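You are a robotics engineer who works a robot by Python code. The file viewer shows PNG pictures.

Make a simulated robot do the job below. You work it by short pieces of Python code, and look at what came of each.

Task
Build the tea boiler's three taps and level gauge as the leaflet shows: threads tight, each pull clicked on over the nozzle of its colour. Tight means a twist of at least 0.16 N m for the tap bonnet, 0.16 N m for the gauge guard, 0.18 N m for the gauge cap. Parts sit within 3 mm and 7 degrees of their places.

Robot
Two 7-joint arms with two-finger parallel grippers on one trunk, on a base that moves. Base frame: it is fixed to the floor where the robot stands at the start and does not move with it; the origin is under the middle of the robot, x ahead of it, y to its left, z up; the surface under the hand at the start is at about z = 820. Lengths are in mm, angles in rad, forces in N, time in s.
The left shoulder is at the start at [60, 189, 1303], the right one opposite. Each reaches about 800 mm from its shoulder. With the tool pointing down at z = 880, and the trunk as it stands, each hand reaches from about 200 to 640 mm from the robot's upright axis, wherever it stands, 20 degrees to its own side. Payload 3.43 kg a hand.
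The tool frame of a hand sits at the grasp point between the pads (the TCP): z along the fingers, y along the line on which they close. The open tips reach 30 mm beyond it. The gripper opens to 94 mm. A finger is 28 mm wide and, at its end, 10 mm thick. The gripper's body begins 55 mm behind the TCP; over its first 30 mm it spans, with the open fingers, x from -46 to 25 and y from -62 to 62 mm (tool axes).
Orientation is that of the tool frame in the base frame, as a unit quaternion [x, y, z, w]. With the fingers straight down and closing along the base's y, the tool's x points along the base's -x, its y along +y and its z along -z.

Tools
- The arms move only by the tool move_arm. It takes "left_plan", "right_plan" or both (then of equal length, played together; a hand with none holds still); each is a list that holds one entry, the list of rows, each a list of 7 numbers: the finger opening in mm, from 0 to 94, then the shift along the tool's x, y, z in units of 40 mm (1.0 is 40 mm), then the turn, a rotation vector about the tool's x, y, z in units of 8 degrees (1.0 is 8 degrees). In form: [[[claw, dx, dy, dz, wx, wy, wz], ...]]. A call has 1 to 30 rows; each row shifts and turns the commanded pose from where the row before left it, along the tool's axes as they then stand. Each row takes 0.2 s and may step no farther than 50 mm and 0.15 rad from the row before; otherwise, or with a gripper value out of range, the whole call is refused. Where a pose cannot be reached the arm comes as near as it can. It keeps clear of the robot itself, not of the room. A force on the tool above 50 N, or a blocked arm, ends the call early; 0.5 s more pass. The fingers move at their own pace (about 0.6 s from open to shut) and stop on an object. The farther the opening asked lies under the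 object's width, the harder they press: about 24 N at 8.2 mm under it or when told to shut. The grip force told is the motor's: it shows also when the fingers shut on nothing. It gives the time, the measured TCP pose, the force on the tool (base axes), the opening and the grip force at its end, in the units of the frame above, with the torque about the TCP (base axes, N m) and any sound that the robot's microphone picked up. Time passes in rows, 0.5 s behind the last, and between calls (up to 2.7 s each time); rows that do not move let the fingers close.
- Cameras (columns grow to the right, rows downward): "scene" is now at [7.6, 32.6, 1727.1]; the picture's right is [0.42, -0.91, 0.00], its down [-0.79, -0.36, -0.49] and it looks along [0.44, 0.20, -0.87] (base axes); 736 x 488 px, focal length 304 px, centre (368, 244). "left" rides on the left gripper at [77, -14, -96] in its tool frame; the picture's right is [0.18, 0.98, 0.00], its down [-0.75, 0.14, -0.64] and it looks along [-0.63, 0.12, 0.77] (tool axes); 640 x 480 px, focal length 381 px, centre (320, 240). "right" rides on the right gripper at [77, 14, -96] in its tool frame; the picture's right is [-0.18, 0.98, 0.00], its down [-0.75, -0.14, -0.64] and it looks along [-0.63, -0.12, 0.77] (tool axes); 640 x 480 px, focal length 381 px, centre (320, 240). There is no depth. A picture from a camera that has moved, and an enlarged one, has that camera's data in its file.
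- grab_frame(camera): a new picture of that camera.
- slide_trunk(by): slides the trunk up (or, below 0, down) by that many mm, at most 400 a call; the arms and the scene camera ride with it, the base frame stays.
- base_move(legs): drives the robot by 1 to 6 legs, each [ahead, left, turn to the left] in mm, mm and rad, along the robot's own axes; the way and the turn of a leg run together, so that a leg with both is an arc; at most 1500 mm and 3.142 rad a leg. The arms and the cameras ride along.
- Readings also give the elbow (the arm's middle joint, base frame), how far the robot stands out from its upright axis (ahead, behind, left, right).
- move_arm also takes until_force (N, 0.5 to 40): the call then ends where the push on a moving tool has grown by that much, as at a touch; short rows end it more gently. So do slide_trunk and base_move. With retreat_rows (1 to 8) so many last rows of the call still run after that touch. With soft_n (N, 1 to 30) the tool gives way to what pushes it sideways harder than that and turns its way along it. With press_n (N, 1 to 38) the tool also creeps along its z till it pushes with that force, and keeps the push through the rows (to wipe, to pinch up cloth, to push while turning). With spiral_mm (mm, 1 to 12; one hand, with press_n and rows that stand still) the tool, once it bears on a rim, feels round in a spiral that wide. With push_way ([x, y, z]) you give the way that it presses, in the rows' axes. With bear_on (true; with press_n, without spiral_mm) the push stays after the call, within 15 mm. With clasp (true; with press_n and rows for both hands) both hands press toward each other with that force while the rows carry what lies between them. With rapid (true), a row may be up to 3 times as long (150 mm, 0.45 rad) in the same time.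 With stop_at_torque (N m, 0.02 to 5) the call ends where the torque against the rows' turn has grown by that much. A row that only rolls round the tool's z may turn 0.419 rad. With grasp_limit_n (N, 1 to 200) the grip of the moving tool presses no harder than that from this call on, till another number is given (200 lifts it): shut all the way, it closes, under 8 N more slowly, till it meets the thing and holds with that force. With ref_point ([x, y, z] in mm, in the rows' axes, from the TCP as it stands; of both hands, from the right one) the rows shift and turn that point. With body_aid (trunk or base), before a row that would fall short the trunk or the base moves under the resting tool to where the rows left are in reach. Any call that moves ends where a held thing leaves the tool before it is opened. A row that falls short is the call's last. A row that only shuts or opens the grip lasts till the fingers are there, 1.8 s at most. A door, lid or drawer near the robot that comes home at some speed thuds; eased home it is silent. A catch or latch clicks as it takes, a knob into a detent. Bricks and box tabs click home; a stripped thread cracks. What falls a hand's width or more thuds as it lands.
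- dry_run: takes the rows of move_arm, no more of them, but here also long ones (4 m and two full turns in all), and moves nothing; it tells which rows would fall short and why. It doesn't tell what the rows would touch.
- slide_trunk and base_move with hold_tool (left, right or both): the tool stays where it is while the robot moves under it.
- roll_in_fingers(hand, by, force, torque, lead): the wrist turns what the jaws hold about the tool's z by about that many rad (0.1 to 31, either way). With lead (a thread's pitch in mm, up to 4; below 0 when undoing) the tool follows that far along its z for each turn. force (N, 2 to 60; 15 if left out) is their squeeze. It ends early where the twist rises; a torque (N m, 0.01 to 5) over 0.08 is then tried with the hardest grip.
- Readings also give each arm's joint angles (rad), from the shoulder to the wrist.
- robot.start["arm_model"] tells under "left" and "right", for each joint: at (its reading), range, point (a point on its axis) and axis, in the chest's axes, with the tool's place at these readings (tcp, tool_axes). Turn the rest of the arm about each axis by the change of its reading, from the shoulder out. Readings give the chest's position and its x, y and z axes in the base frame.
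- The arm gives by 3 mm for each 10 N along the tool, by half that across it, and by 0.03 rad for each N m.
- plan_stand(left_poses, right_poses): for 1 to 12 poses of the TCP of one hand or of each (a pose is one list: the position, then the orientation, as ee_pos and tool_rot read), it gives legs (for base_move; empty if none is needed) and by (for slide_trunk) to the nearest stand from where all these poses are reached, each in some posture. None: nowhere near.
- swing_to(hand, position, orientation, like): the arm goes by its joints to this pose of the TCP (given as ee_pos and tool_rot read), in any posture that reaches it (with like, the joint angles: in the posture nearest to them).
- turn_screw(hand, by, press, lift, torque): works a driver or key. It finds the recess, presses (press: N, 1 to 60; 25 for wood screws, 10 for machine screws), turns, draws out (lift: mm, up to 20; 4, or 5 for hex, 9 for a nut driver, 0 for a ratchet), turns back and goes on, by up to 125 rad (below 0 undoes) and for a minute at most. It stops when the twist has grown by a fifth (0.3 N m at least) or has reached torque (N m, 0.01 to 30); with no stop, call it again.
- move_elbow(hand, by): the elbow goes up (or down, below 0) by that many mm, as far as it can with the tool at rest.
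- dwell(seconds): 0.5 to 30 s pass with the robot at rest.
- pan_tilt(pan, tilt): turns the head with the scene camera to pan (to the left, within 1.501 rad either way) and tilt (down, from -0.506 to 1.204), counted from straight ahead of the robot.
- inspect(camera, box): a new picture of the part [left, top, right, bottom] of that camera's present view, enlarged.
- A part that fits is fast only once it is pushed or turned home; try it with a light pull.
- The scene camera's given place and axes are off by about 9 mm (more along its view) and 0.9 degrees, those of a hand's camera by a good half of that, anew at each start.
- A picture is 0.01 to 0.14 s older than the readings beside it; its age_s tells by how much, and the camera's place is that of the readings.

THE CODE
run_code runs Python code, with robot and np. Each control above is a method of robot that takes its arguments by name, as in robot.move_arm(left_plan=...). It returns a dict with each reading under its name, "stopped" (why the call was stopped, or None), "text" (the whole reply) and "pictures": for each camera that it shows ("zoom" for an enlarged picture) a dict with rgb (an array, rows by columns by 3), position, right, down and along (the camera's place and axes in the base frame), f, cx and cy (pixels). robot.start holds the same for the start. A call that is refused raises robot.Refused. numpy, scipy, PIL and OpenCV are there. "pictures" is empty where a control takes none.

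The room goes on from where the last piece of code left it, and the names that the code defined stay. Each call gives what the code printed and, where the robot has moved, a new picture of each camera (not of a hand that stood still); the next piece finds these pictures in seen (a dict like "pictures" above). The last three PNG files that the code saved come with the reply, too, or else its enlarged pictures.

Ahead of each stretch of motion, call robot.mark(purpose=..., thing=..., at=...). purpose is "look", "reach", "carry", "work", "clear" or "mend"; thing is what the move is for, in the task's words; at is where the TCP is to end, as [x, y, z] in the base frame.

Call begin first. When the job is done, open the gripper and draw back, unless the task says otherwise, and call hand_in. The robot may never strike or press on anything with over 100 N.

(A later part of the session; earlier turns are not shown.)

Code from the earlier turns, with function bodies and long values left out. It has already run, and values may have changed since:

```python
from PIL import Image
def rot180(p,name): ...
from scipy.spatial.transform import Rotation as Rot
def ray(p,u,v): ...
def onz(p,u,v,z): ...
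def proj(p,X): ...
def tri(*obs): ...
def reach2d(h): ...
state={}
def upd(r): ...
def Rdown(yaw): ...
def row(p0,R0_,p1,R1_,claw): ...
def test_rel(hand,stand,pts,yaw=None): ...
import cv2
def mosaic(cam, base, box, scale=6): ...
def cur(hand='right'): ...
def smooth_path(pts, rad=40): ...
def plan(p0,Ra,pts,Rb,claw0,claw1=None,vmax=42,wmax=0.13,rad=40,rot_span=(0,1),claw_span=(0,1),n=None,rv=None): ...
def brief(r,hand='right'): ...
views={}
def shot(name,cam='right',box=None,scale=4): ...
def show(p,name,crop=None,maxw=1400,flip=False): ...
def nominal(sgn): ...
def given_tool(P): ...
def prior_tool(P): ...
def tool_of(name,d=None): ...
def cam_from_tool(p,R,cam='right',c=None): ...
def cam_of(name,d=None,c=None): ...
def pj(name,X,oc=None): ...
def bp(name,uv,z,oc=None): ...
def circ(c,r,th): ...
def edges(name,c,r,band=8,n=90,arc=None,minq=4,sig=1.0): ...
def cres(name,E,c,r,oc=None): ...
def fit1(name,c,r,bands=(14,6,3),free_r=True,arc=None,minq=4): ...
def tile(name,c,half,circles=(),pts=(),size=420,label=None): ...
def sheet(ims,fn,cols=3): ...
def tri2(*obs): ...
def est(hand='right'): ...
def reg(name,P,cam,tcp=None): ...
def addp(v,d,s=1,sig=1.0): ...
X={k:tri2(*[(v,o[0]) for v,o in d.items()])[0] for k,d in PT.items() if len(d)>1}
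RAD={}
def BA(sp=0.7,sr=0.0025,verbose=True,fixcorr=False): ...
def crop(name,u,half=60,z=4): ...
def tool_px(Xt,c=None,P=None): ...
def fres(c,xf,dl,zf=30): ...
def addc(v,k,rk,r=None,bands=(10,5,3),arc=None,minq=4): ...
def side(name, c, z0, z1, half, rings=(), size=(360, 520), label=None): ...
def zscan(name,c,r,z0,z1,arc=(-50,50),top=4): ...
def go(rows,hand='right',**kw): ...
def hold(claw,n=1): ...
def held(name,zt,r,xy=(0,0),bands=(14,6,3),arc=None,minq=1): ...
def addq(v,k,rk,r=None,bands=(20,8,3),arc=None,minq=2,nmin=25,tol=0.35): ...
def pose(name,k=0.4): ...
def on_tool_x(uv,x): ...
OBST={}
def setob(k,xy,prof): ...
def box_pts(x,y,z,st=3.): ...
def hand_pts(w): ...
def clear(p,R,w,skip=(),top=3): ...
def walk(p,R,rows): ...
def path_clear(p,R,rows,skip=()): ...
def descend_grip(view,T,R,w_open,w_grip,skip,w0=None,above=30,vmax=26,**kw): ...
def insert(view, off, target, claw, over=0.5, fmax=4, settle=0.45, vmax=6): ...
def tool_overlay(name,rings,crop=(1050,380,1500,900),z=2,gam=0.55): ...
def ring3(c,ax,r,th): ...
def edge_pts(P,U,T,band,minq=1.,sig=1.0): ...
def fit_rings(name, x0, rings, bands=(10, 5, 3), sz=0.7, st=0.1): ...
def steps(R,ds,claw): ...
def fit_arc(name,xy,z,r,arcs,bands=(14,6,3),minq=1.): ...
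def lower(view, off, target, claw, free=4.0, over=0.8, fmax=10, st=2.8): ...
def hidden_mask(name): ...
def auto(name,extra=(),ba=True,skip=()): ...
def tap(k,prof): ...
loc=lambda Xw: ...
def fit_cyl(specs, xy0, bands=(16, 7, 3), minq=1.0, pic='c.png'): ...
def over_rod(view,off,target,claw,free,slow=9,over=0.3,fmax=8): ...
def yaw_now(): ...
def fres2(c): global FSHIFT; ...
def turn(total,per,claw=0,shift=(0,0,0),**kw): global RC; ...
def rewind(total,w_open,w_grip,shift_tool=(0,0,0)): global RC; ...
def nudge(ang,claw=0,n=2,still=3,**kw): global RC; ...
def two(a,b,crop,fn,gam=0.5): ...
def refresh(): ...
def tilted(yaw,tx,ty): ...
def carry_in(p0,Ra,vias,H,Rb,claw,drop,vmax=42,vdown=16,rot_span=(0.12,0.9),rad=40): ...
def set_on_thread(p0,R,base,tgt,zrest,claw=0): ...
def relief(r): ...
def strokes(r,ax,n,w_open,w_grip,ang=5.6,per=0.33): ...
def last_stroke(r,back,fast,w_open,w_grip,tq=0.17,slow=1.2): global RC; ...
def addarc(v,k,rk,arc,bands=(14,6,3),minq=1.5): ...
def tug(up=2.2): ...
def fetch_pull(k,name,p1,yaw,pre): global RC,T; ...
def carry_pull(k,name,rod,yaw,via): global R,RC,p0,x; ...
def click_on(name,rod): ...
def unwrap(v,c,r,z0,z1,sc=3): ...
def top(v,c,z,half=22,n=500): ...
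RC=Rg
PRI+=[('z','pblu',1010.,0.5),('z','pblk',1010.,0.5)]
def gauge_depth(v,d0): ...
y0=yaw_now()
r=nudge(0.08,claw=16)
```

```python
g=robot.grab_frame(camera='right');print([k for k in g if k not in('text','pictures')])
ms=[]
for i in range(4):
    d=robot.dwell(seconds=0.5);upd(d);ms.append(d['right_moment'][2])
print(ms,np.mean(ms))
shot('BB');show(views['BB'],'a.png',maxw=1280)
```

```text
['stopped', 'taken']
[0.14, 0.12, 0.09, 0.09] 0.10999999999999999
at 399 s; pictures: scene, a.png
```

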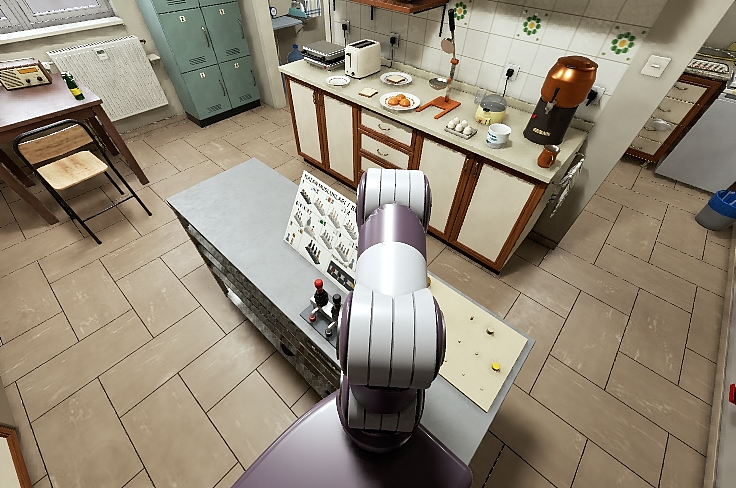

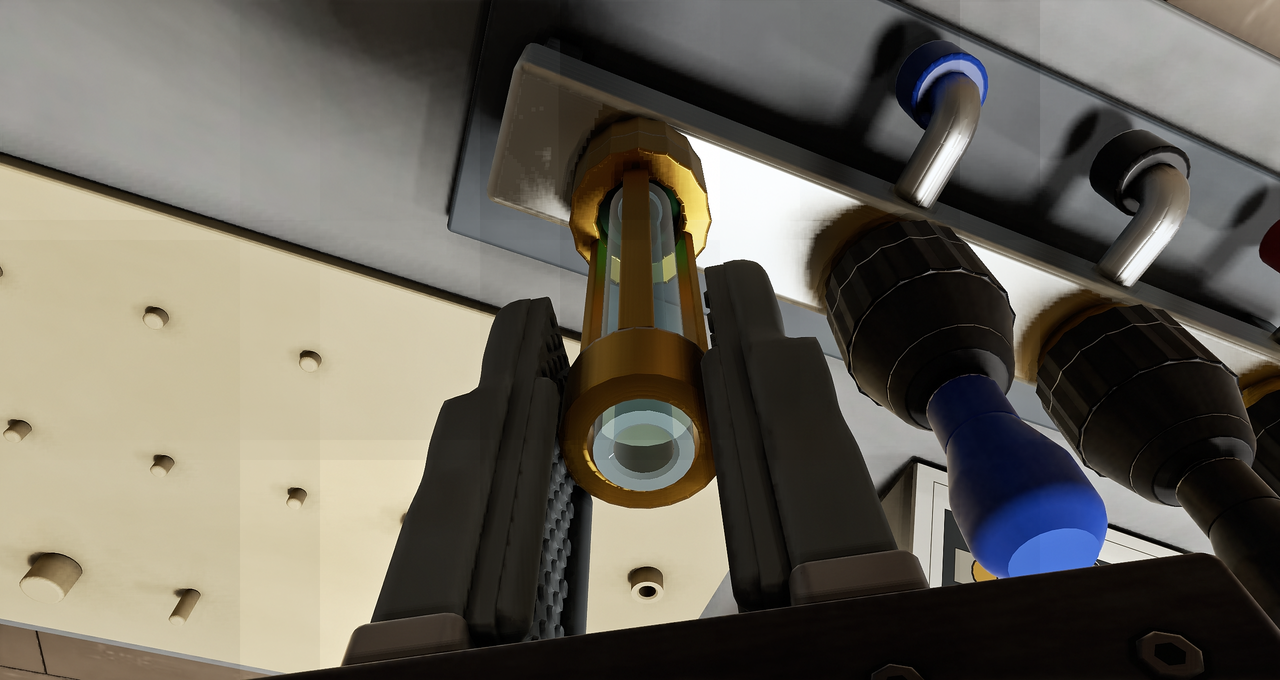

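```python
y=X['yel'].copy()
ims=[]
for v in ['U','AT','AU']:
    c,rr,E,rms=fit1(v,y,10.4,(12,6,3),arc=(100,260),minq=1.);print(v,c,rr,len(E),rms)
c,i_=fit_cyl([(v,'side',10.45,835,838) for v in ['U','AT','AU']],y,bands=(12,5,3))
y[:2]=c
for v in ['U','AT','AU']:
    print(v,'near',zscan(v,y,10.45,822,846,top=5),'far',zscan(v,y,10.0,830,846,arc=(130,230),top=2))
Image.fromarray(np.hstack([side(v,y,808,858,18,rings=[(839.5,10.45),(833.5,10.45),(827.2,8.55)],size=(480,660)) for v in ['U','AT','AU']])).save('b.png')
```

```text
U [445.35 497.12 840.5 ] 10.44661562995055 90 0.026084711620579147
AT [445.08 497.52 840.5 ] 10.47736583635034 90 0.029007785181120595
AU [444.35 496.97 840.5 ] 10.396027195016567 90 0.02679649706728388
cyl [445.17 497.  ] n 88 med 0.56
U near [(829.4, 9.4), (833.7, 6.3), (834.4, 7.7), (840.1, 7.2), (840.6, 8.3)] far [(841.0, 12.6), (841.4, 20.9)]
AT near [(830.4, 2.9), (832.9, 4.3), (833.8, 3.4), (834.4, 3.8), (840.4, 6.3)] far [(841.3, 10.2), (843.4, 0.4)]
AU near [(826.1, 4.8), (832.3, 7.0), (833.0, 7.4), (838.8, 7.5), (839.3, 9.4)] far [(838.8, 1.9), (840.1, 17.9)]
at 399 s; pictures: b.png
```

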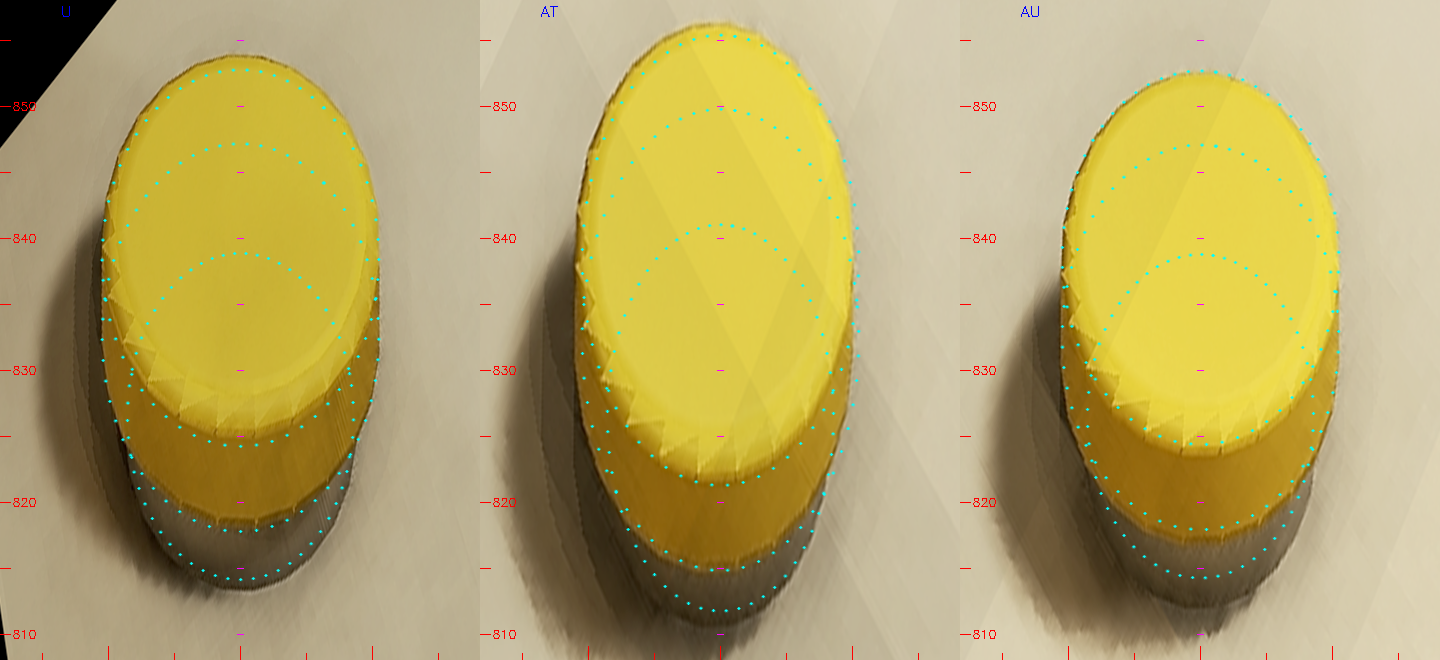

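```python
X['yel']=np.array([445.2,497.0,841.0])
setob('spig',X['gb'],[(17.6,920),(13.5,1011.2),(8,1013.2)]);setob('yel',X['yel'],[(10.5,841)])
p0=np.array([661.2,219.4,1013.9])
p1=p0+[0,0,44]
Ry=Rdown(np.radians(-130))
H=np.r_[X['yel'][:2],890.]
rows1=hold(42)+plan(p0,RC,[p1],RC,42,vmax=26)
rows=plan(p1,RC,[[622,268,1062],[470,465,945],H],Ry,42,36,rad=45,rot_span=(0.1,0.9),claw_span=(0.3,0.9))
print(path_clear(p0,RC,rows1),path_clear(p1,RC,rows),len(rows));t=robot.dry_run(right_plan=[rows1+rows])['text'];assert 'every row' in t,t
assert path_clear(p1,RC,rows)[0][0][0]>8
robot.mark(purpose='clear',thing='gauge guard',at=p1.tolist())
r=go(rows1)
shot('BC')
robot.mark(purpose='reach',thing='yellow plug',at=[445.2,497,865])
r=go(rows);RC=Ry
shot('BD');show(views['BC'],'a.png',maxw=1280);show(views['BD'],'b.png',maxw=1280)
```

```text
[((7.5, 'fing', 'spig'), 0), ((7.5, 'fing', 'spig'), 1)] [((15.7, 'fing', 'spig'), 0), ((15.9, 'fing', 'spig'), 1)] 12
t 400.8 pos [661.2, 217.2, 1057.7] yaw -149.1 tilt [-0.0041, 0.0072] F [0.5, -0.5, -0.5] M [0.0, -0.01, 0.0] w 42.3 gf 0.0 q [0.902, -0.124, 1.068, 1.991, -0.038, 0.208, 0.175] stopped None
    ["right joints allow a turn about the tool's z of: [2.793, -5.934]"]
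t 404.8 pos [441.7, 495.0, 891.5] yaw -129.9 tilt [-0.0034, 0.0072] F [0.1, -0.6, 0.1] M [0.01, -0.01, 0.0] w 36.4 gf 0.0 q [1.925, 0.944, 0.775, 1.049, -0.01, 0.367, -1.211] stopped None
    ["right joints allow a turn about the tool's z of: [4.189, -1.745]"]
at 405 s; pictures: scene, right, a.png, b.png
```

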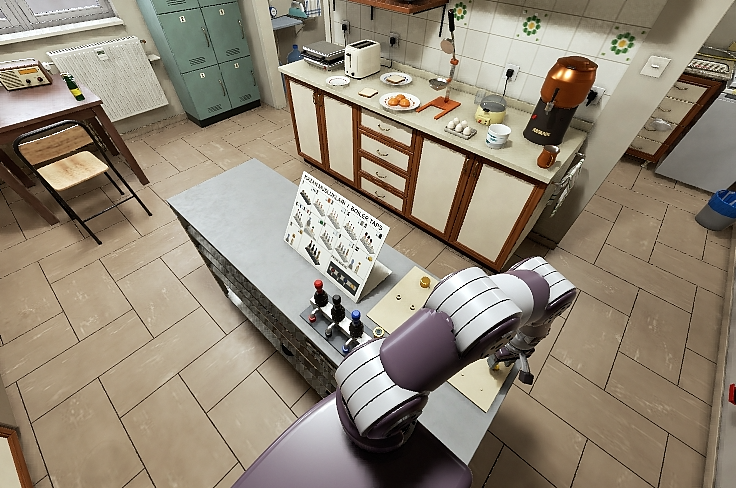

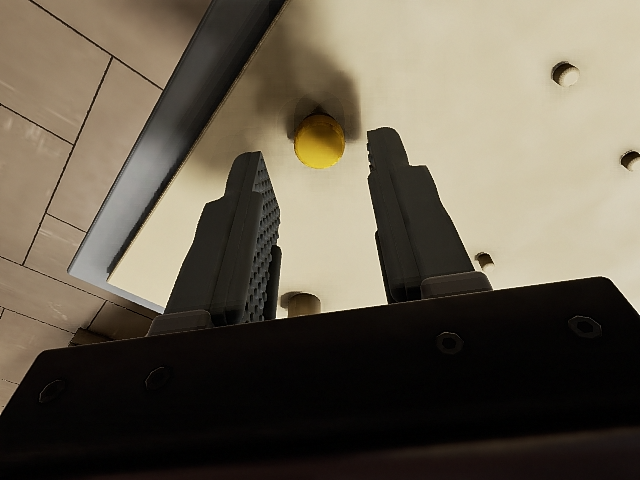

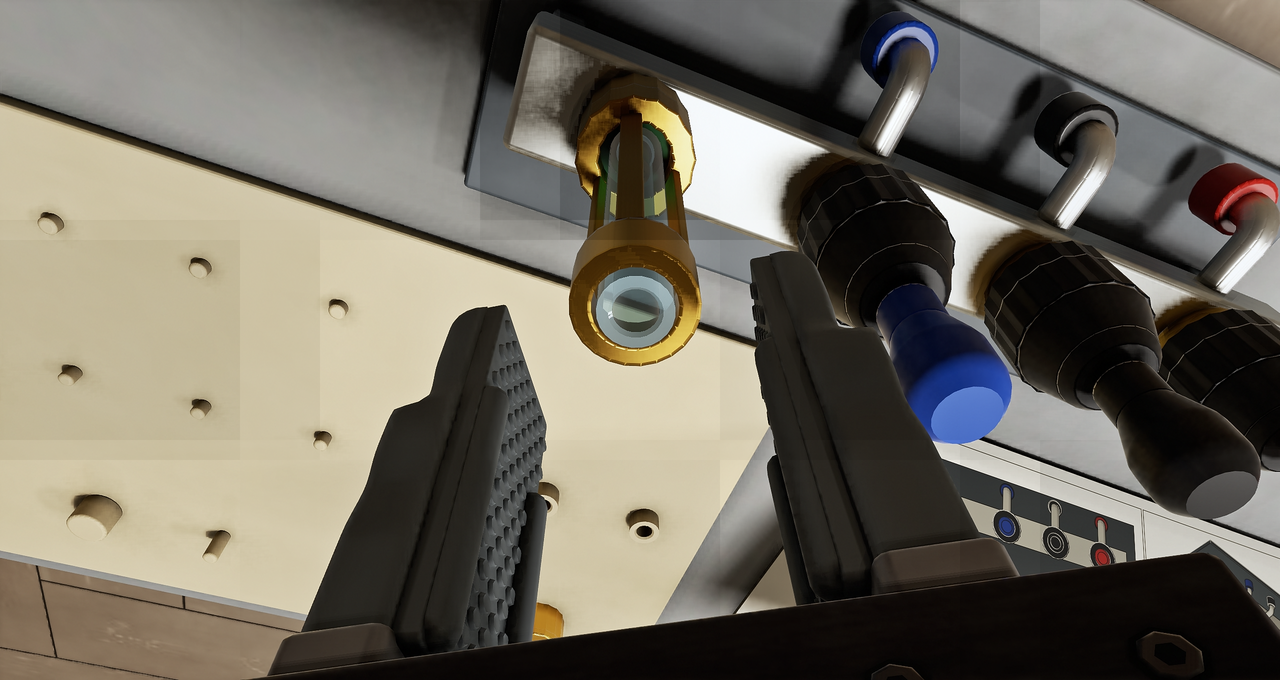

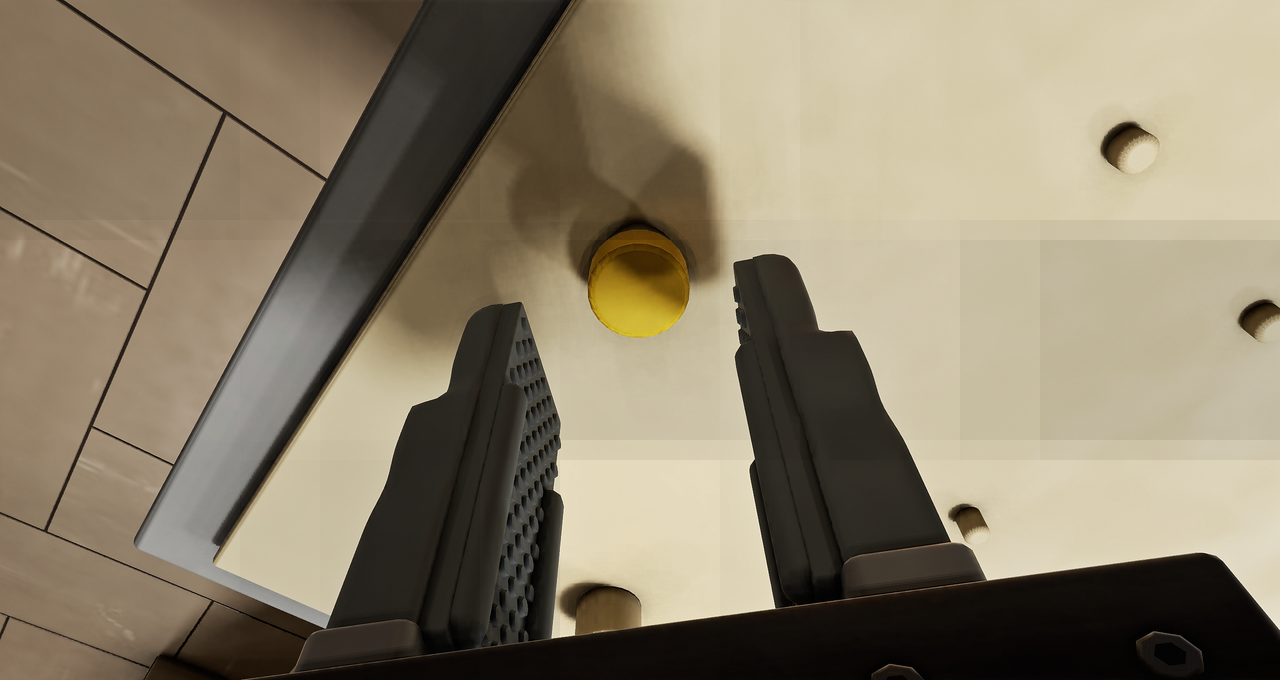

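```python
RAD['yel_o']=10.45;X['yel']=np.array([445.2,497.0,840.3])
ims=[]
for v,b in [('U',(8,4,3)),('AT',(8,4,3)),('AU',(10,4,3)),('BD',(40,12,4))]:
    ims.append(addq(v,'yel','yel_o',bands=b,arc=(95,265),minq=1.))
X['gtop']=np.array([660.9,219.2,1011.]);PRI+=[('xy','gtop',np.array([660.9,219.2]),0.15)]
ims.append(addq('BC','gtop','guard_o',bands=(24,8,3),minq=1.))
ims.append(addq('BC','pblu','pull_t',bands=(24,8,3),minq=1.5));ims.append(addq('BC','pblk','pull_t',bands=(24,8,3),minq=1.5))
BA();ims.append(addq('BC','hold2','hold_o',bands=(8,4,3),minq=1.5));BA()
print(X['yel'],RAD['yel_o'],X['gtop'],tool_of('BC')[0],tool_of('BD')[0],tool_of('BD')[1].apply([0,0,1000]))
c,rr,E,rms=fit1('BC',[660.9,219.2,1013.1],7.95,(10,5,3),minq=1.5);print('tube',c,rr,len(E),rms);ims.append(tile('BC',c,16,[(c,rr)],E,size=280))
c2,rr,E,rms=fit1('BC',c,5.55,(6,4,3),minq=1.);print('tube chamfer',c2,rr,len(E),rms);ims.append(tile('BC',c,16,[(c2,rr)],E,size=280))
sheet([cv2.resize(i,(300,300)) for i in ims],'a.png',cols=5)
```

```text
U yel yel_o d=[0.25 0.2 ] r=10.47 n=90 
AT yel yel_o d=[-0.    0.53] r=10.50 n=90 
AU yel yel_o d=[-0.72 -0.02] r=10.42 n=90 
BD yel yel_o d=[-2.27 -0.66] r=10.49 n=90 
BC gtop guard_o d=[-0.35 -0.38] r=13.40 n=85 
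BC pblu pull_t d=[-0.3  -0.25] r=7.94 n=80 
BC pblk pull_t d=[-0.24 -0.03] r=7.93 n=77 
chi2 800.8 n 15291 corr [-4.65 -2.25  2.76] [-12.07  -4.31   5.36] sd [0.13 0.12 0.12] [0.42 0.54 0.55]
BC hold2 hold_o d=[-0.43  0.94] r=9.21 n=43 DROPPED
chi2 800.8 n 15291 corr [-4.65 -2.25  2.76] [-12.07  -4.31   5.36] sd [0.13 0.12 0.12] [0.42 0.54 0.55]
[444.96 496.93 840.86] 10.436654401486352 [ 660.88  219.2  1010.95] [ 660.86  217.75 1057.76] [443.49 495.06 891.44] [  -3.54    5.07 -999.98]
tube [ 661.16  219.15 1013.1 ] 7.944910939425713 82 0.026241425937337085
tube chamfer [ 661.16  219.15 1013.1 ] 5.556279886751916 79 0.017771402876656933
at 405 s; pictures: a.png
```

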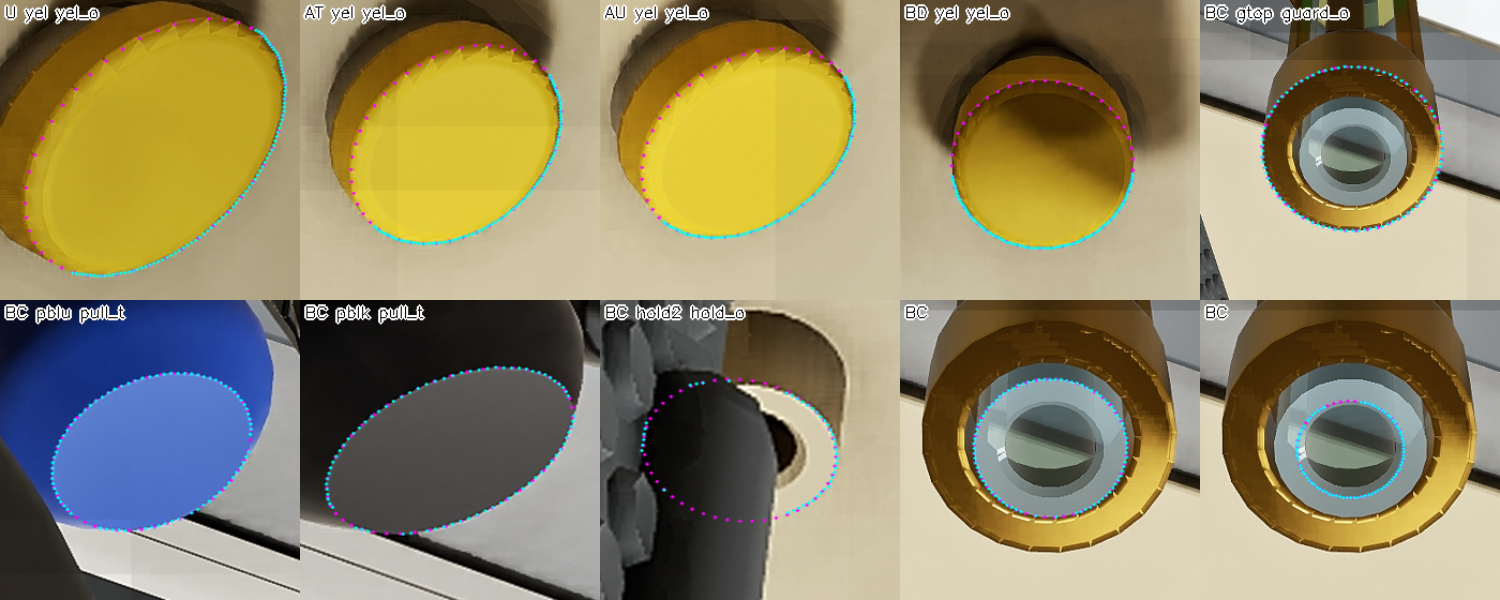

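```python
X['tubem']=np.array([661.16,219.15,1013.1])
print('near',zscan('BD',X['yel'],10.45,826,846,top=6))
# commanded orientation really leans: take it from the readings
Rm=Rot.from_quat(state['right_tool_rot']);a=np.array([-3.6,6.2,-1000.]);a/=np.linalg.norm(a)
RC=Rot.from_rotvec(np.cross([0,0,-1.],a))*Ry;print(RC.apply([0,0,1000]),Rm.apply([0,0,1000]))
T=np.r_[X['yel'][:2],865.2]
robot.mark(purpose='reach',thing='yellow plug',at=T.tolist())
r=descend_grip('BD',T,Ry,34,14,(),w0=36,vmax=16);RC=Ry
shot('BE');show(views['BE'],'a.png',crop=(900,300,1700,1000))
```

```text
near [(827.3, 2.1), (832.1, 2.2), (834.0, 12.6), (840.5, 3.5), (841.0, 12.2), (844.4, 3.5)]
[  -3.6     6.2  -999.97] [  -3.38    7.25 -999.97]
clearance [((6.4, 'fing', 'yel'), 1), ((9.8, 'fing', 'yel'), 0)]
t 406.6 pos [444.9, 496.4, 866.4] yaw -129.9 tilt [0.0027, -0.001] F [-0.4, 0.7, -0.9] M [0.03, 0.01, 0.01] w 19.9 gf 14.3 q [1.932, 1.045, 0.749, 0.981, 0.002, 0.368, -1.23] stopped None
    ["right joints allow a turn about the tool's z of: [4.189, -1.745]"]
at 407 s; pictures: scene, right, a.png
```

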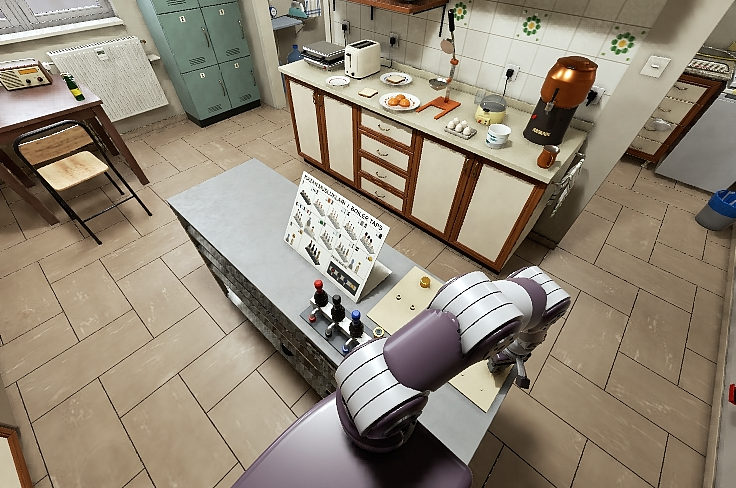

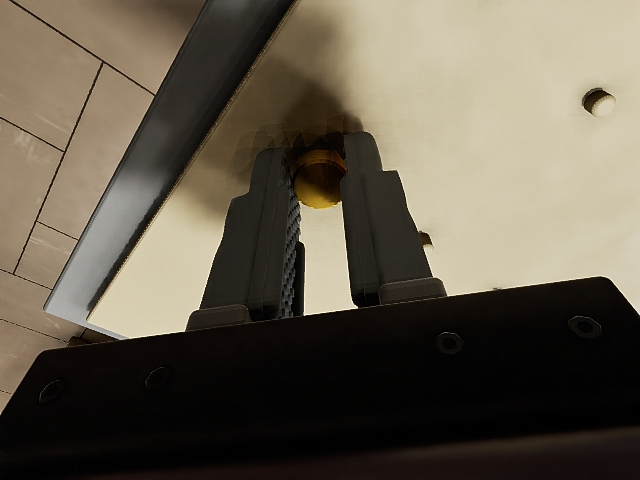

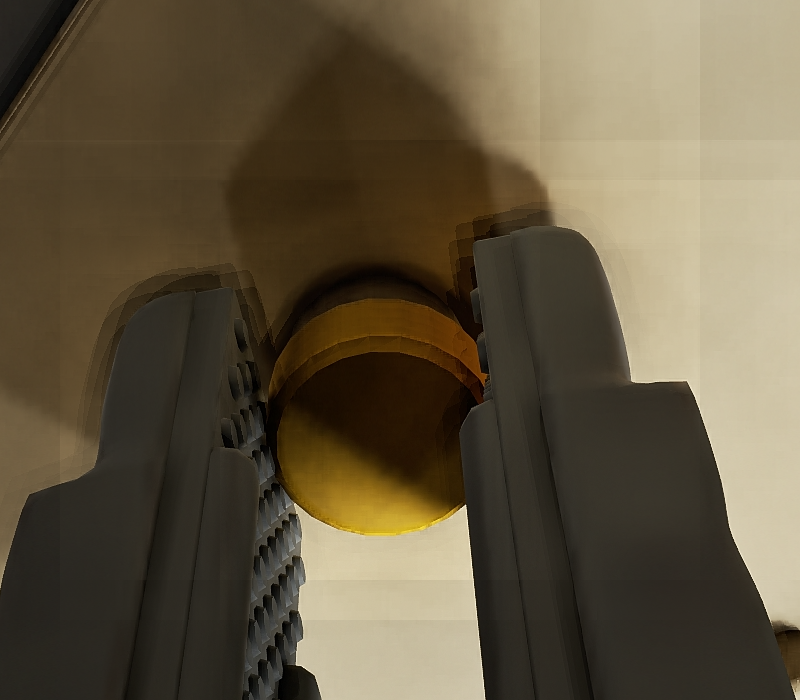

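```python
p0,R=tool_of('BE');print(p0,loc(X['yel']))
YR=[(0,10.44,[(-45,45),(150,240)]),(6.9,10.44,[(-45,45)])]
xy_,im=fit_rings('BE',[*loc(X['yel']),0,0],YR,bands=(14,6,3),sz=1.,st=0.02)
Image.fromarray(im).save('a.png')
Rp=Rdown(np.radians(-70))
yb=xy_[:3]+[0,0,6.9]
H=np.r_[X['tubem'][:2],1013.1+13]-Rp.apply(yb)
p1=p0+[0,0,8]
OBST.pop('yel',None)
rows=steps(RC,[[0,0,3],[0,0,5]],14)+carry_in(p1,RC,[p1+[0,0,50],[600,295,1072]],H,Rp,14,drop=14,vdown=10,rot_span=(0.15,0.9))
print(len(rows),path_clear(p0,RC,rows));print([np.round(q+S.apply(yb),1).tolist() for q,S,w in walk(p0,RC,rows)])
t=robot.dry_run(right_plan=[rows])['text'];print(t)
```

```text
[444.5  496.05 865.97] [ 0.97 -0.32 25.11]
top [ 0.4   0.01 23.8 ] lean deg [ 0.07 -0.13] n 88 med res 0.18
17 [((13.6, 'fing', 'spig'), 16), ((20.6, 'fing', 'spig'), 15)]
[[444.8, 496.4, 838.3], [444.8, 496.4, 843.3], [444.8, 496.4, 853.1], [448.2, 492.0, 881.9], [463.7, 471.9, 911.1], [484.4, 445.1, 931.1], [505.2, 418.2, 950.9], [525.9, 391.3, 970.7], [546.7, 364.4, 990.5], [567.5, 337.5, 1010.3], [588.6, 310.2, 1029.2], [611.9, 280.5, 1039.6], [636.5, 249.8, 1040.6], [655.0, 226.8, 1040.2], [661.2, 219.2, 1040.1], [661.2, 219.2, 1033.1], [661.2, 219.2, 1026.1]]
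every row is in reach
at 407 s; pictures: scene, a.png
```

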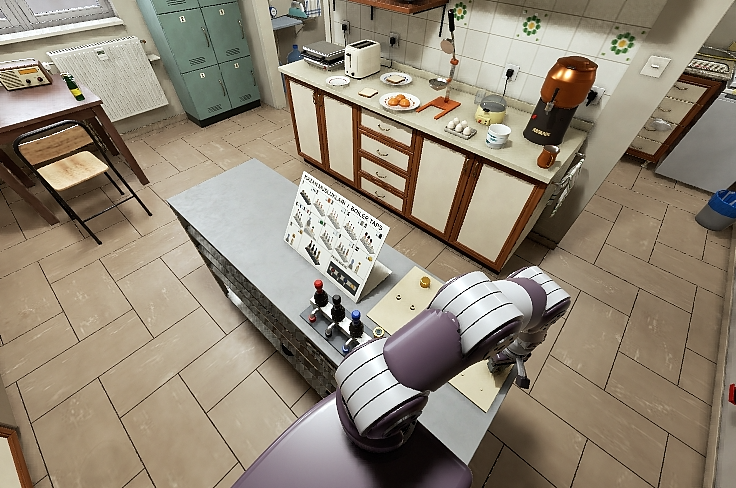

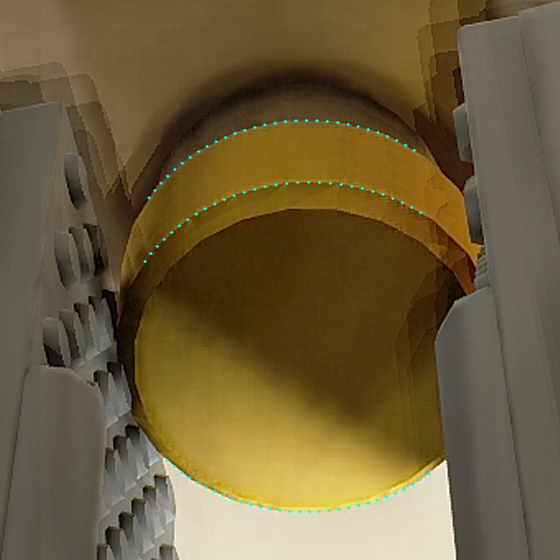

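```python
H=np.r_[X['tubem'][:2],1013.1+14]-Rp.apply(yb)
rows=steps(RC,[[0,0,3],[0,0,5]],14)+carry_in(p1,RC,[p1+[0,0,50],[600,295,1072]],H,Rp,14,drop=14,vdown=10,rot_span=(0.15,0.9))
robot.mark(purpose='carry',thing='yellow plug',at=(H-[0,0,13]).tolist())
r=go(rows);RC=Rp
shot('BF');show(views['BF'],'a.png',maxw=1280)
```

```text
t 411.0 pos [662.5, 220.8, 1057.2] yaw -69.6 tilt [0.0054, -0.0062] F [-0.5, 0.1, 0.7] M [-0.01, 0.03, -0.02] w 19.9 gf 14.3 q [0.923, -0.058, 1.002, 2.044, 0.04, 0.155, -1.311] stopped None
    ["right joints allow a turn about the tool's z of: [6.283, -1.745]"]
at 411 s; pictures: scene, right, a.png
```

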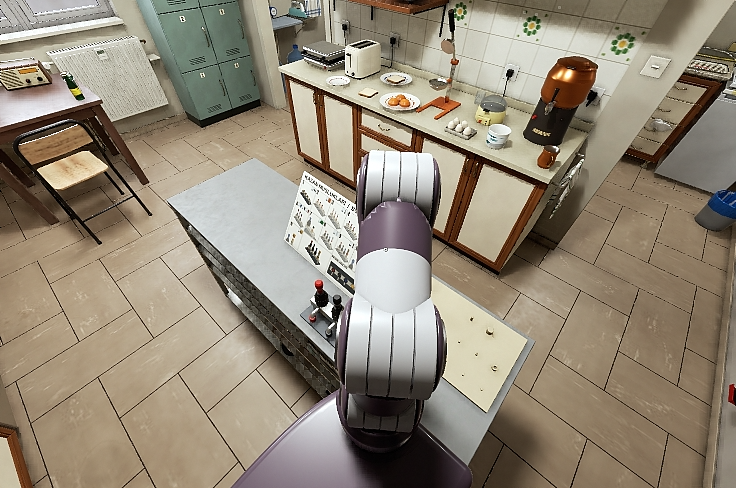

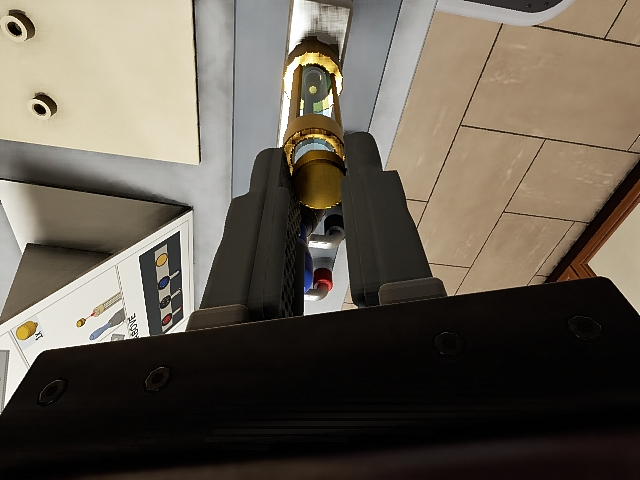

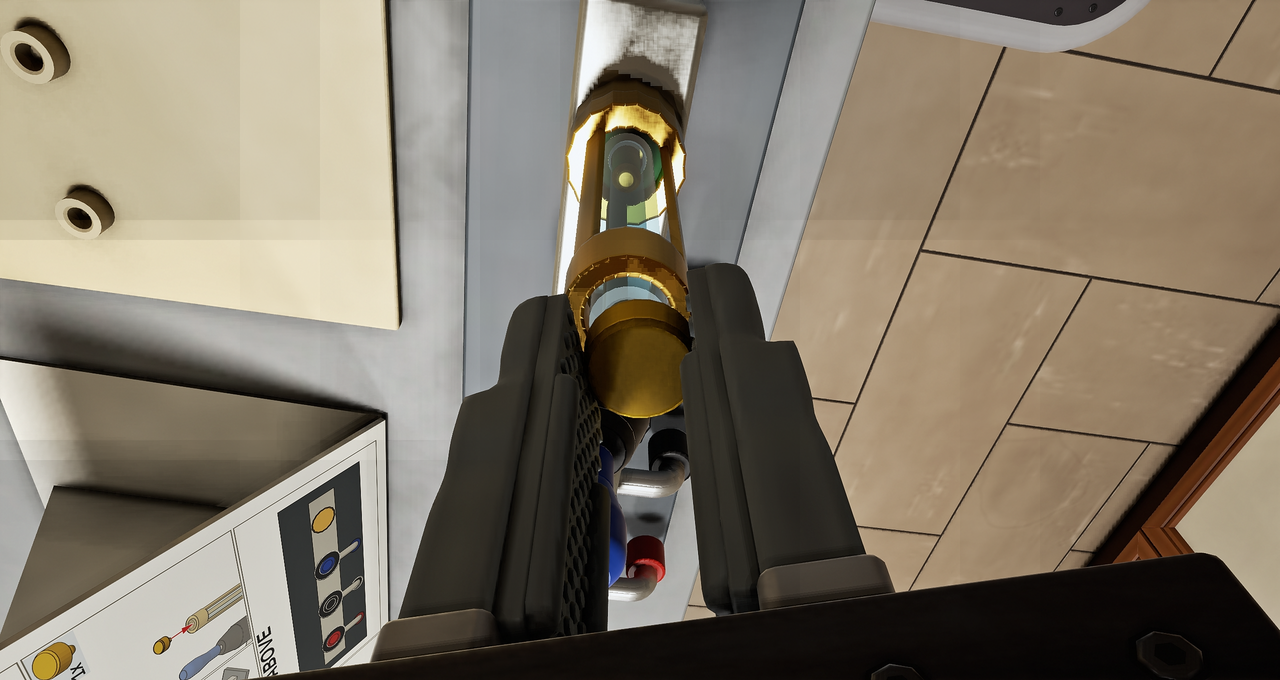

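```python
ims=[addq('BF','hold3','hold_o',bands=(14,6,3),minq=1.5),addq('BF','hold2','hold_o',bands=(14,6,3),minq=1.5),addq('BF','pint','pin_t',bands=(14,6,3),minq=1.5)];BA()
addarc('BF','gtop','guard_o',(-55,55));BA()
p0,R=tool_of('BF');print('tool',p0,R.apply([0,0,1000]))
xy2,im=fit_rings('BF',xy_,YR,bands=(6,4,3),sz=0.5,st=0.02);yb=xy2[:3]+[0,0,6.9]
c,i2=fit_cyl([('BF','arc',7.95,1013.1,-55,55)],X['tubem'],bands=(8,4,3))
c3,i3=fit_cyl([('BF','arc',13.46,997.1,-55,55)],X['gtop'],bands=(8,4,3))
print('plug',p0+R.apply(yb))
sheet([cv2.resize(i,(400,400)) for i in ims+i2+i3+[im]],'a.png',cols=3)
```

```text
BF hold3 hold_o d=[-0.12  0.57] r=8.54 n=85 
BF hold2 hold_o d=[-0.03  0.51] r=8.54 n=74 
BF pint pin_t d=[-0.36  0.31] r=2.03 n=90 
chi2 804.6 n 15546 corr [-4.65 -2.24  2.75] [-12.07  -4.3    5.35] sd [0.13 0.12 0.12] [0.42 0.54 0.55]
cyl [660.85 218.99] n 16 med 0.30
BF gtop [-0.02 -0.21] 39
chi2 808.4 n 15585 corr [-4.65 -2.25  2.75] [-12.08  -4.33   5.35] sd [0.13 0.12 0.12] [0.42 0.53 0.55]
tool [ 662.83  220.89 1057.49] [   5.59   -2.35 -999.98]
top [ 0.48  0.   23.66] lean deg [ 0.13 -0.41] n 88 med res 0.46
cyl [661.01 219.15] n 20 med 0.02
cyl [660.96 219.11] n 19 med 0.50
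plug [ 662.84  221.27 1026.93]
at 411 s; pictures: a.png
```

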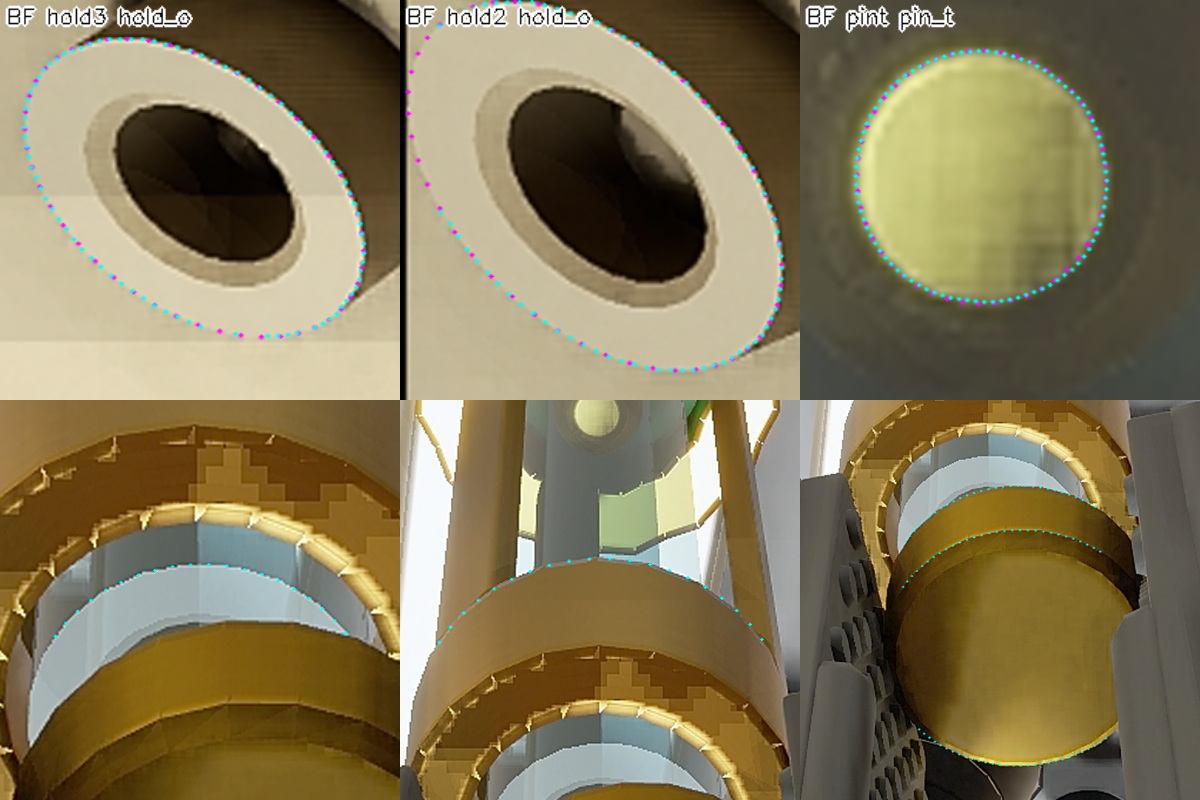

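```python
a=np.array([3.8,-5.5,-1000.]);a/=np.linalg.norm(a)
RC=Rot.from_rotvec(np.cross([0,0,-1.],a))*Rp
dz=1013.1-0.7-(p0+R.apply(yb))[2]
ds=[[-1.6,-2.0,-3.5],[0,0,-1.5]]+[[0,0,(dz+5)/5]]*5
robot.mark(purpose='carry',thing='yellow plug',at=[661.1,218.8,1044])
r=go(steps(RC,ds,14),until_force=5)
print('head lower edge at',r['right_ee_pos'][2]-yb[2])
shot('BG');show(views['BG'],'a.png',crop=(900,150,1700,1000))
```

```text
t 412.6 pos [660.4, 220.5, 1043.4] yaw -69.6 tilt [0.0049, -0.0034] F [0.6, -0.1, 3.5] M [0.02, 0.01, -0.01] w 19.9 gf 14.3 q [0.923, -0.01, 1.03, 2.004, 0.051, 0.122, -1.321] stopped None
    ["right joints allow a turn about the tool's z of: [6.283, -4.538]"]
head lower edge at 1012.8364573231066
at 413 s; pictures: scene, right, a.png
```

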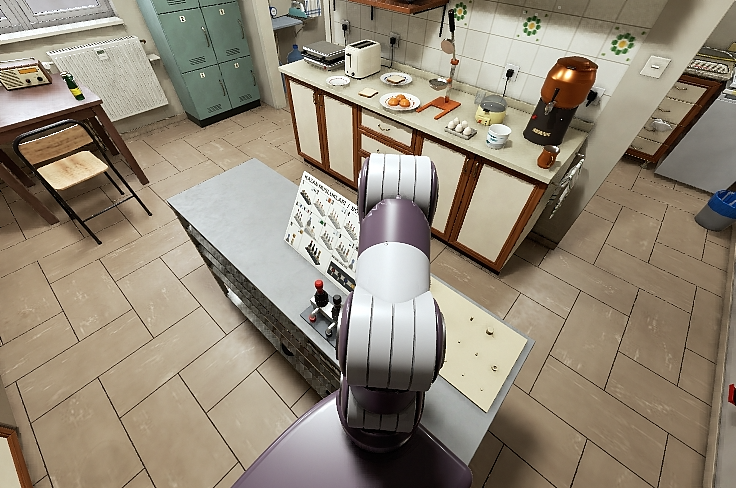

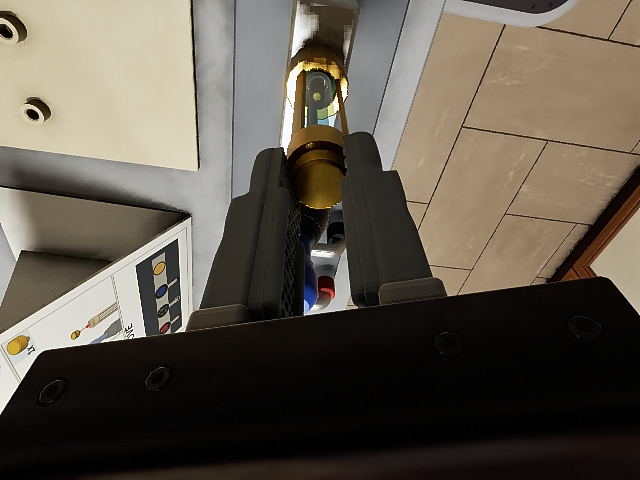

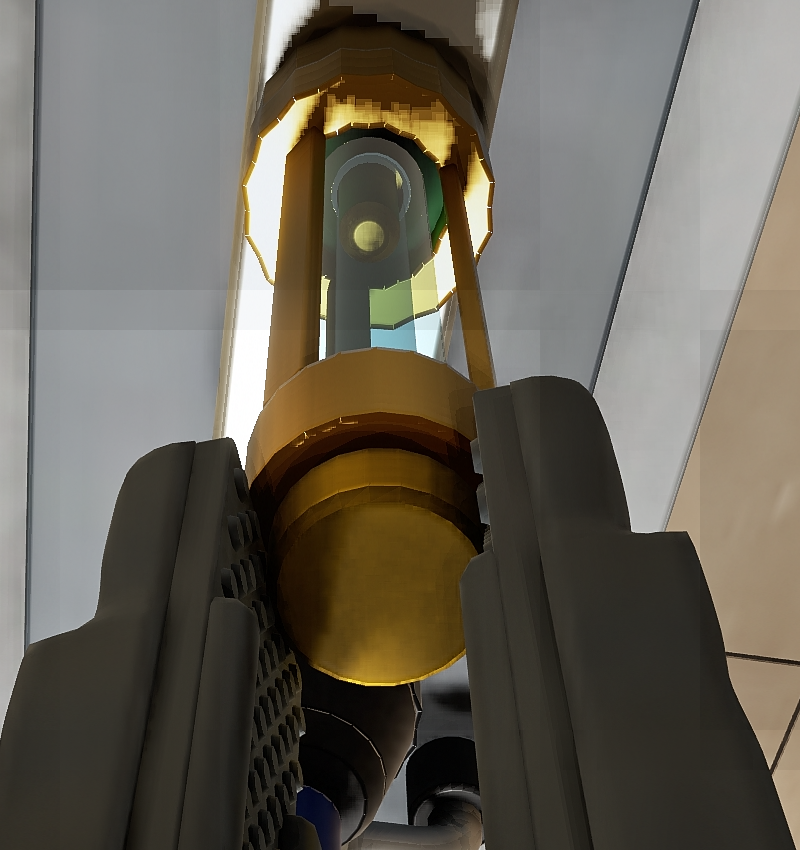

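```python
addq('BG','hold3','hold_o',bands=(14,6,3),minq=1.5);addq('BG','pint','pin_t',bands=(14,6,3),minq=1.5);BA();addarc('BG','gtop','guard_o',(-55,55));BA()
p0,R=tool_of('BG');xy3,im=fit_rings('BG',xy_,YR,bands=(6,4,3),sz=0.5,st=0.02);print('tool',p0,'plug lower edge',p0+R.apply(xy3[:3]+[0,0,6.9]))
vs=['K','M','S','AD','AT','AU','AS','AO']
c=np.array([337.2,172.0,852.5])
c2,ims=fit_cyl([(v,'side',16.85,833,845) for v in ['AT','AU','AS','AD','K']],c,bands=(12,5,3))
c[:2]=c2
for v in ['AT','AU','AS','AD','AO','AE']: print(v,zscan(v,c,16.85,822,858,top=5),zscan(v,c,16.5,845,860,arc=(140,220),top=2))
Image.fromarray(np.vstack([np.hstack([side(v,c,805,875,24,rings=[(852,16.85),(827.2,16.85)],size=(340,490)) for v in vv]) for vv in (['AT','AU','AS','AD'],['K','M','S','AO'])])).save('b.png')
```

```text
BG hold3 hold_o d=[-0.56  0.73] r=8.56 n=90 
BG pint pin_t d=[-0.36  0.52] r=2.02 n=90 
chi2 812.0 n 15771 corr [-4.66 -2.25  2.75] [-12.09  -4.37   5.33] sd [0.13 0.12 0.12] [0.41 0.53 0.55]
cyl [660.93 219.29] n 19 med 0.30
BG gtop [0.04 0.09] 35
chi2 815.5 n 15806 corr [-4.66 -2.25  2.75] [-12.11  -4.36   5.33] sd [0.13 0.12 0.12] [0.41 0.53 0.55]
top [ 0.4   0.   23.78] lean deg [ 0.09 -0.22] n 86 med res 0.24
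tool [ 660.8   219.51 1043.99] plug lower edge [ 660.84  219.82 1013.3 ]
cyl [337.27 172.36] n 105 med 1.04
AT [(823.3, 6.2), (827.5, 4.8), (851.4, 14.5), (851.9, 7.0), (852.9, 32.3)] [(852.1, 14.1), (857.7, 0.4)]
AU [(822.9, 7.1), (826.5, 4.6), (850.4, 13.0), (850.9, 5.6), (851.8, 32.0)] [(851.1, 15.4), (858.1, 14.2)]
AS [(825.6, 4.2), (826.9, 19.9), (851.0, 16.1), (852.3, 19.3), (852.9, 27.0)] [(851.8, 20.9), (856.8, 17.3)]
AD [(827.9, 2.9), (847.8, 6.4), (851.2, 8.9), (853.7, 23.2), (855.3, 3.2)] [(851.9, 18.4), (856.1, 0.5)]
AO [(826.9, 8.5), (847.2, 5.9), (850.9, 12.9), (852.5, 28.4), (853.3, 19.4)] [(847.7, 1.9), (851.6, 24.2)]
AE [(829.3, 3.6), (848.2, 5.9), (851.8, 9.6), (853.5, 22.2), (855.2, 4.3)] [(851.5, 7.5), (852.0, 8.3)]
at 413 s; pictures: b.png
```

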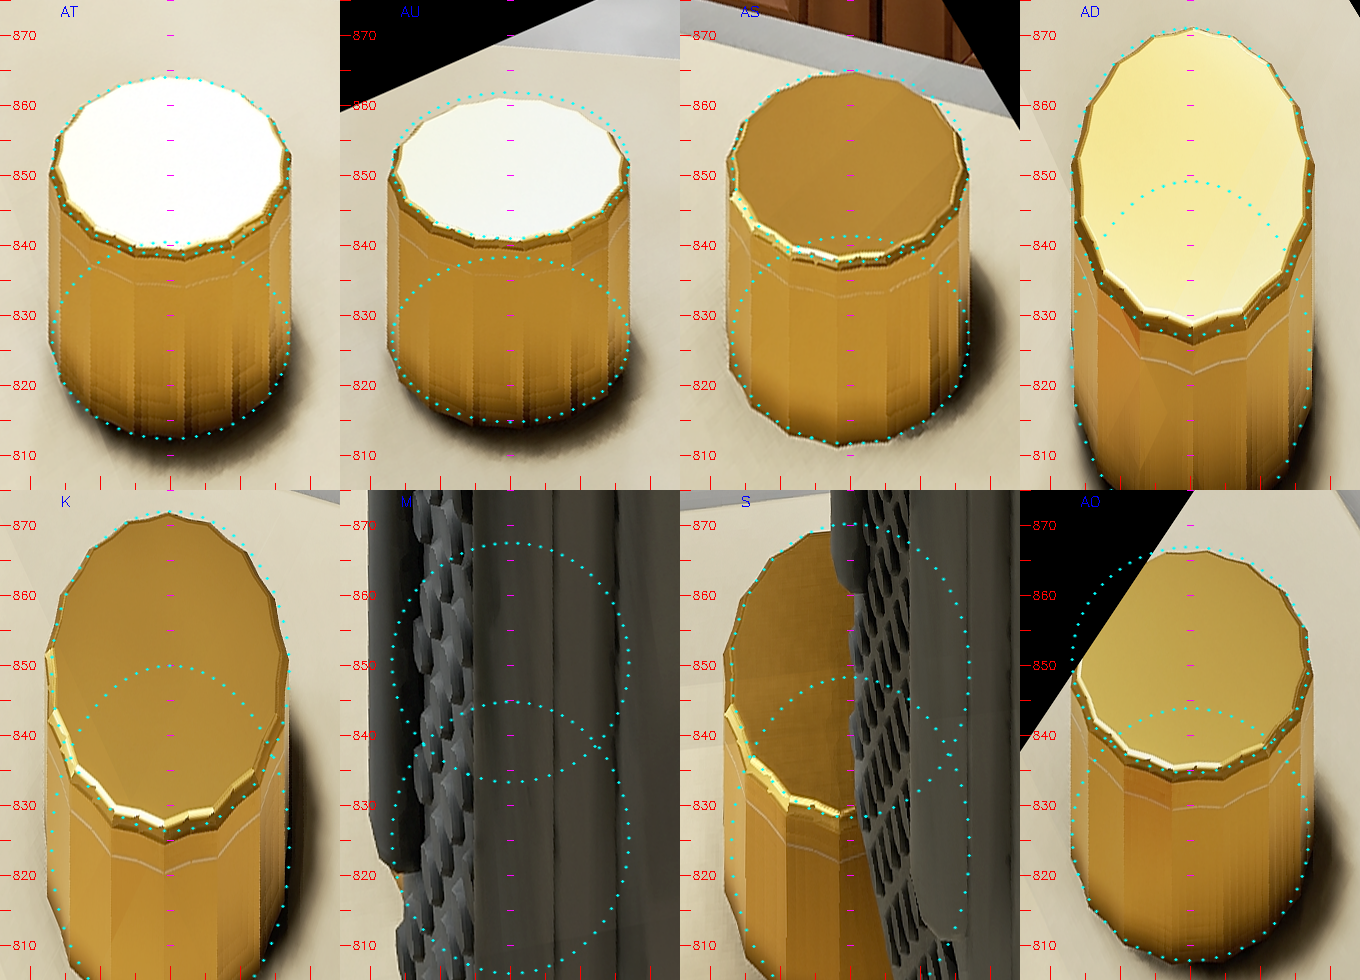

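```python
X['cap']=np.array([337.3,172.2,852.0])
setob('spig',X['gb'],[(17.6,920),(13.5,1011.2),(10.5,1021.5)]);setob('cap',X['cap'],[(17.3,852)])
Rc=Rdown(np.radians(-2))
H=np.r_[X['cap'][:2],898.]
p1=p0+[0,0,22]
rows1=hold(36)+plan(p0,RC,[p1],RC,36,vmax=14)
rows=plan(p1,RC,[[610,216,1068],[375,178,950],H],Rc,36,52,rad=45,rot_span=(0.1,0.92),claw_span=(0.3,0.9))
print(path_clear(p0,RC,rows1),path_clear(p1,RC,rows),len(rows1),len(rows))
for dz in (33,):
    print(robot.dry_run(right_plan=[rows1+rows+steps(Rc,[[0,0,-dz]],52)])['text'])
print(robot.dry_run(right_plan=[rows1+rows+steps(Rc,[[0,0,-33],[-4,-1.5,0]],52)])['text'])
```

```text
[((5.2, 'fing', 'spig'), 0), ((8.2, 'fing', 'spig'), 1)] [((14.0, 'fing', 'spig'), 1), ((14.8, 'fing', 'spig'), 0)] 3 14
every row is in reach
every row is in reach
at 413 s; pictures: scene
```

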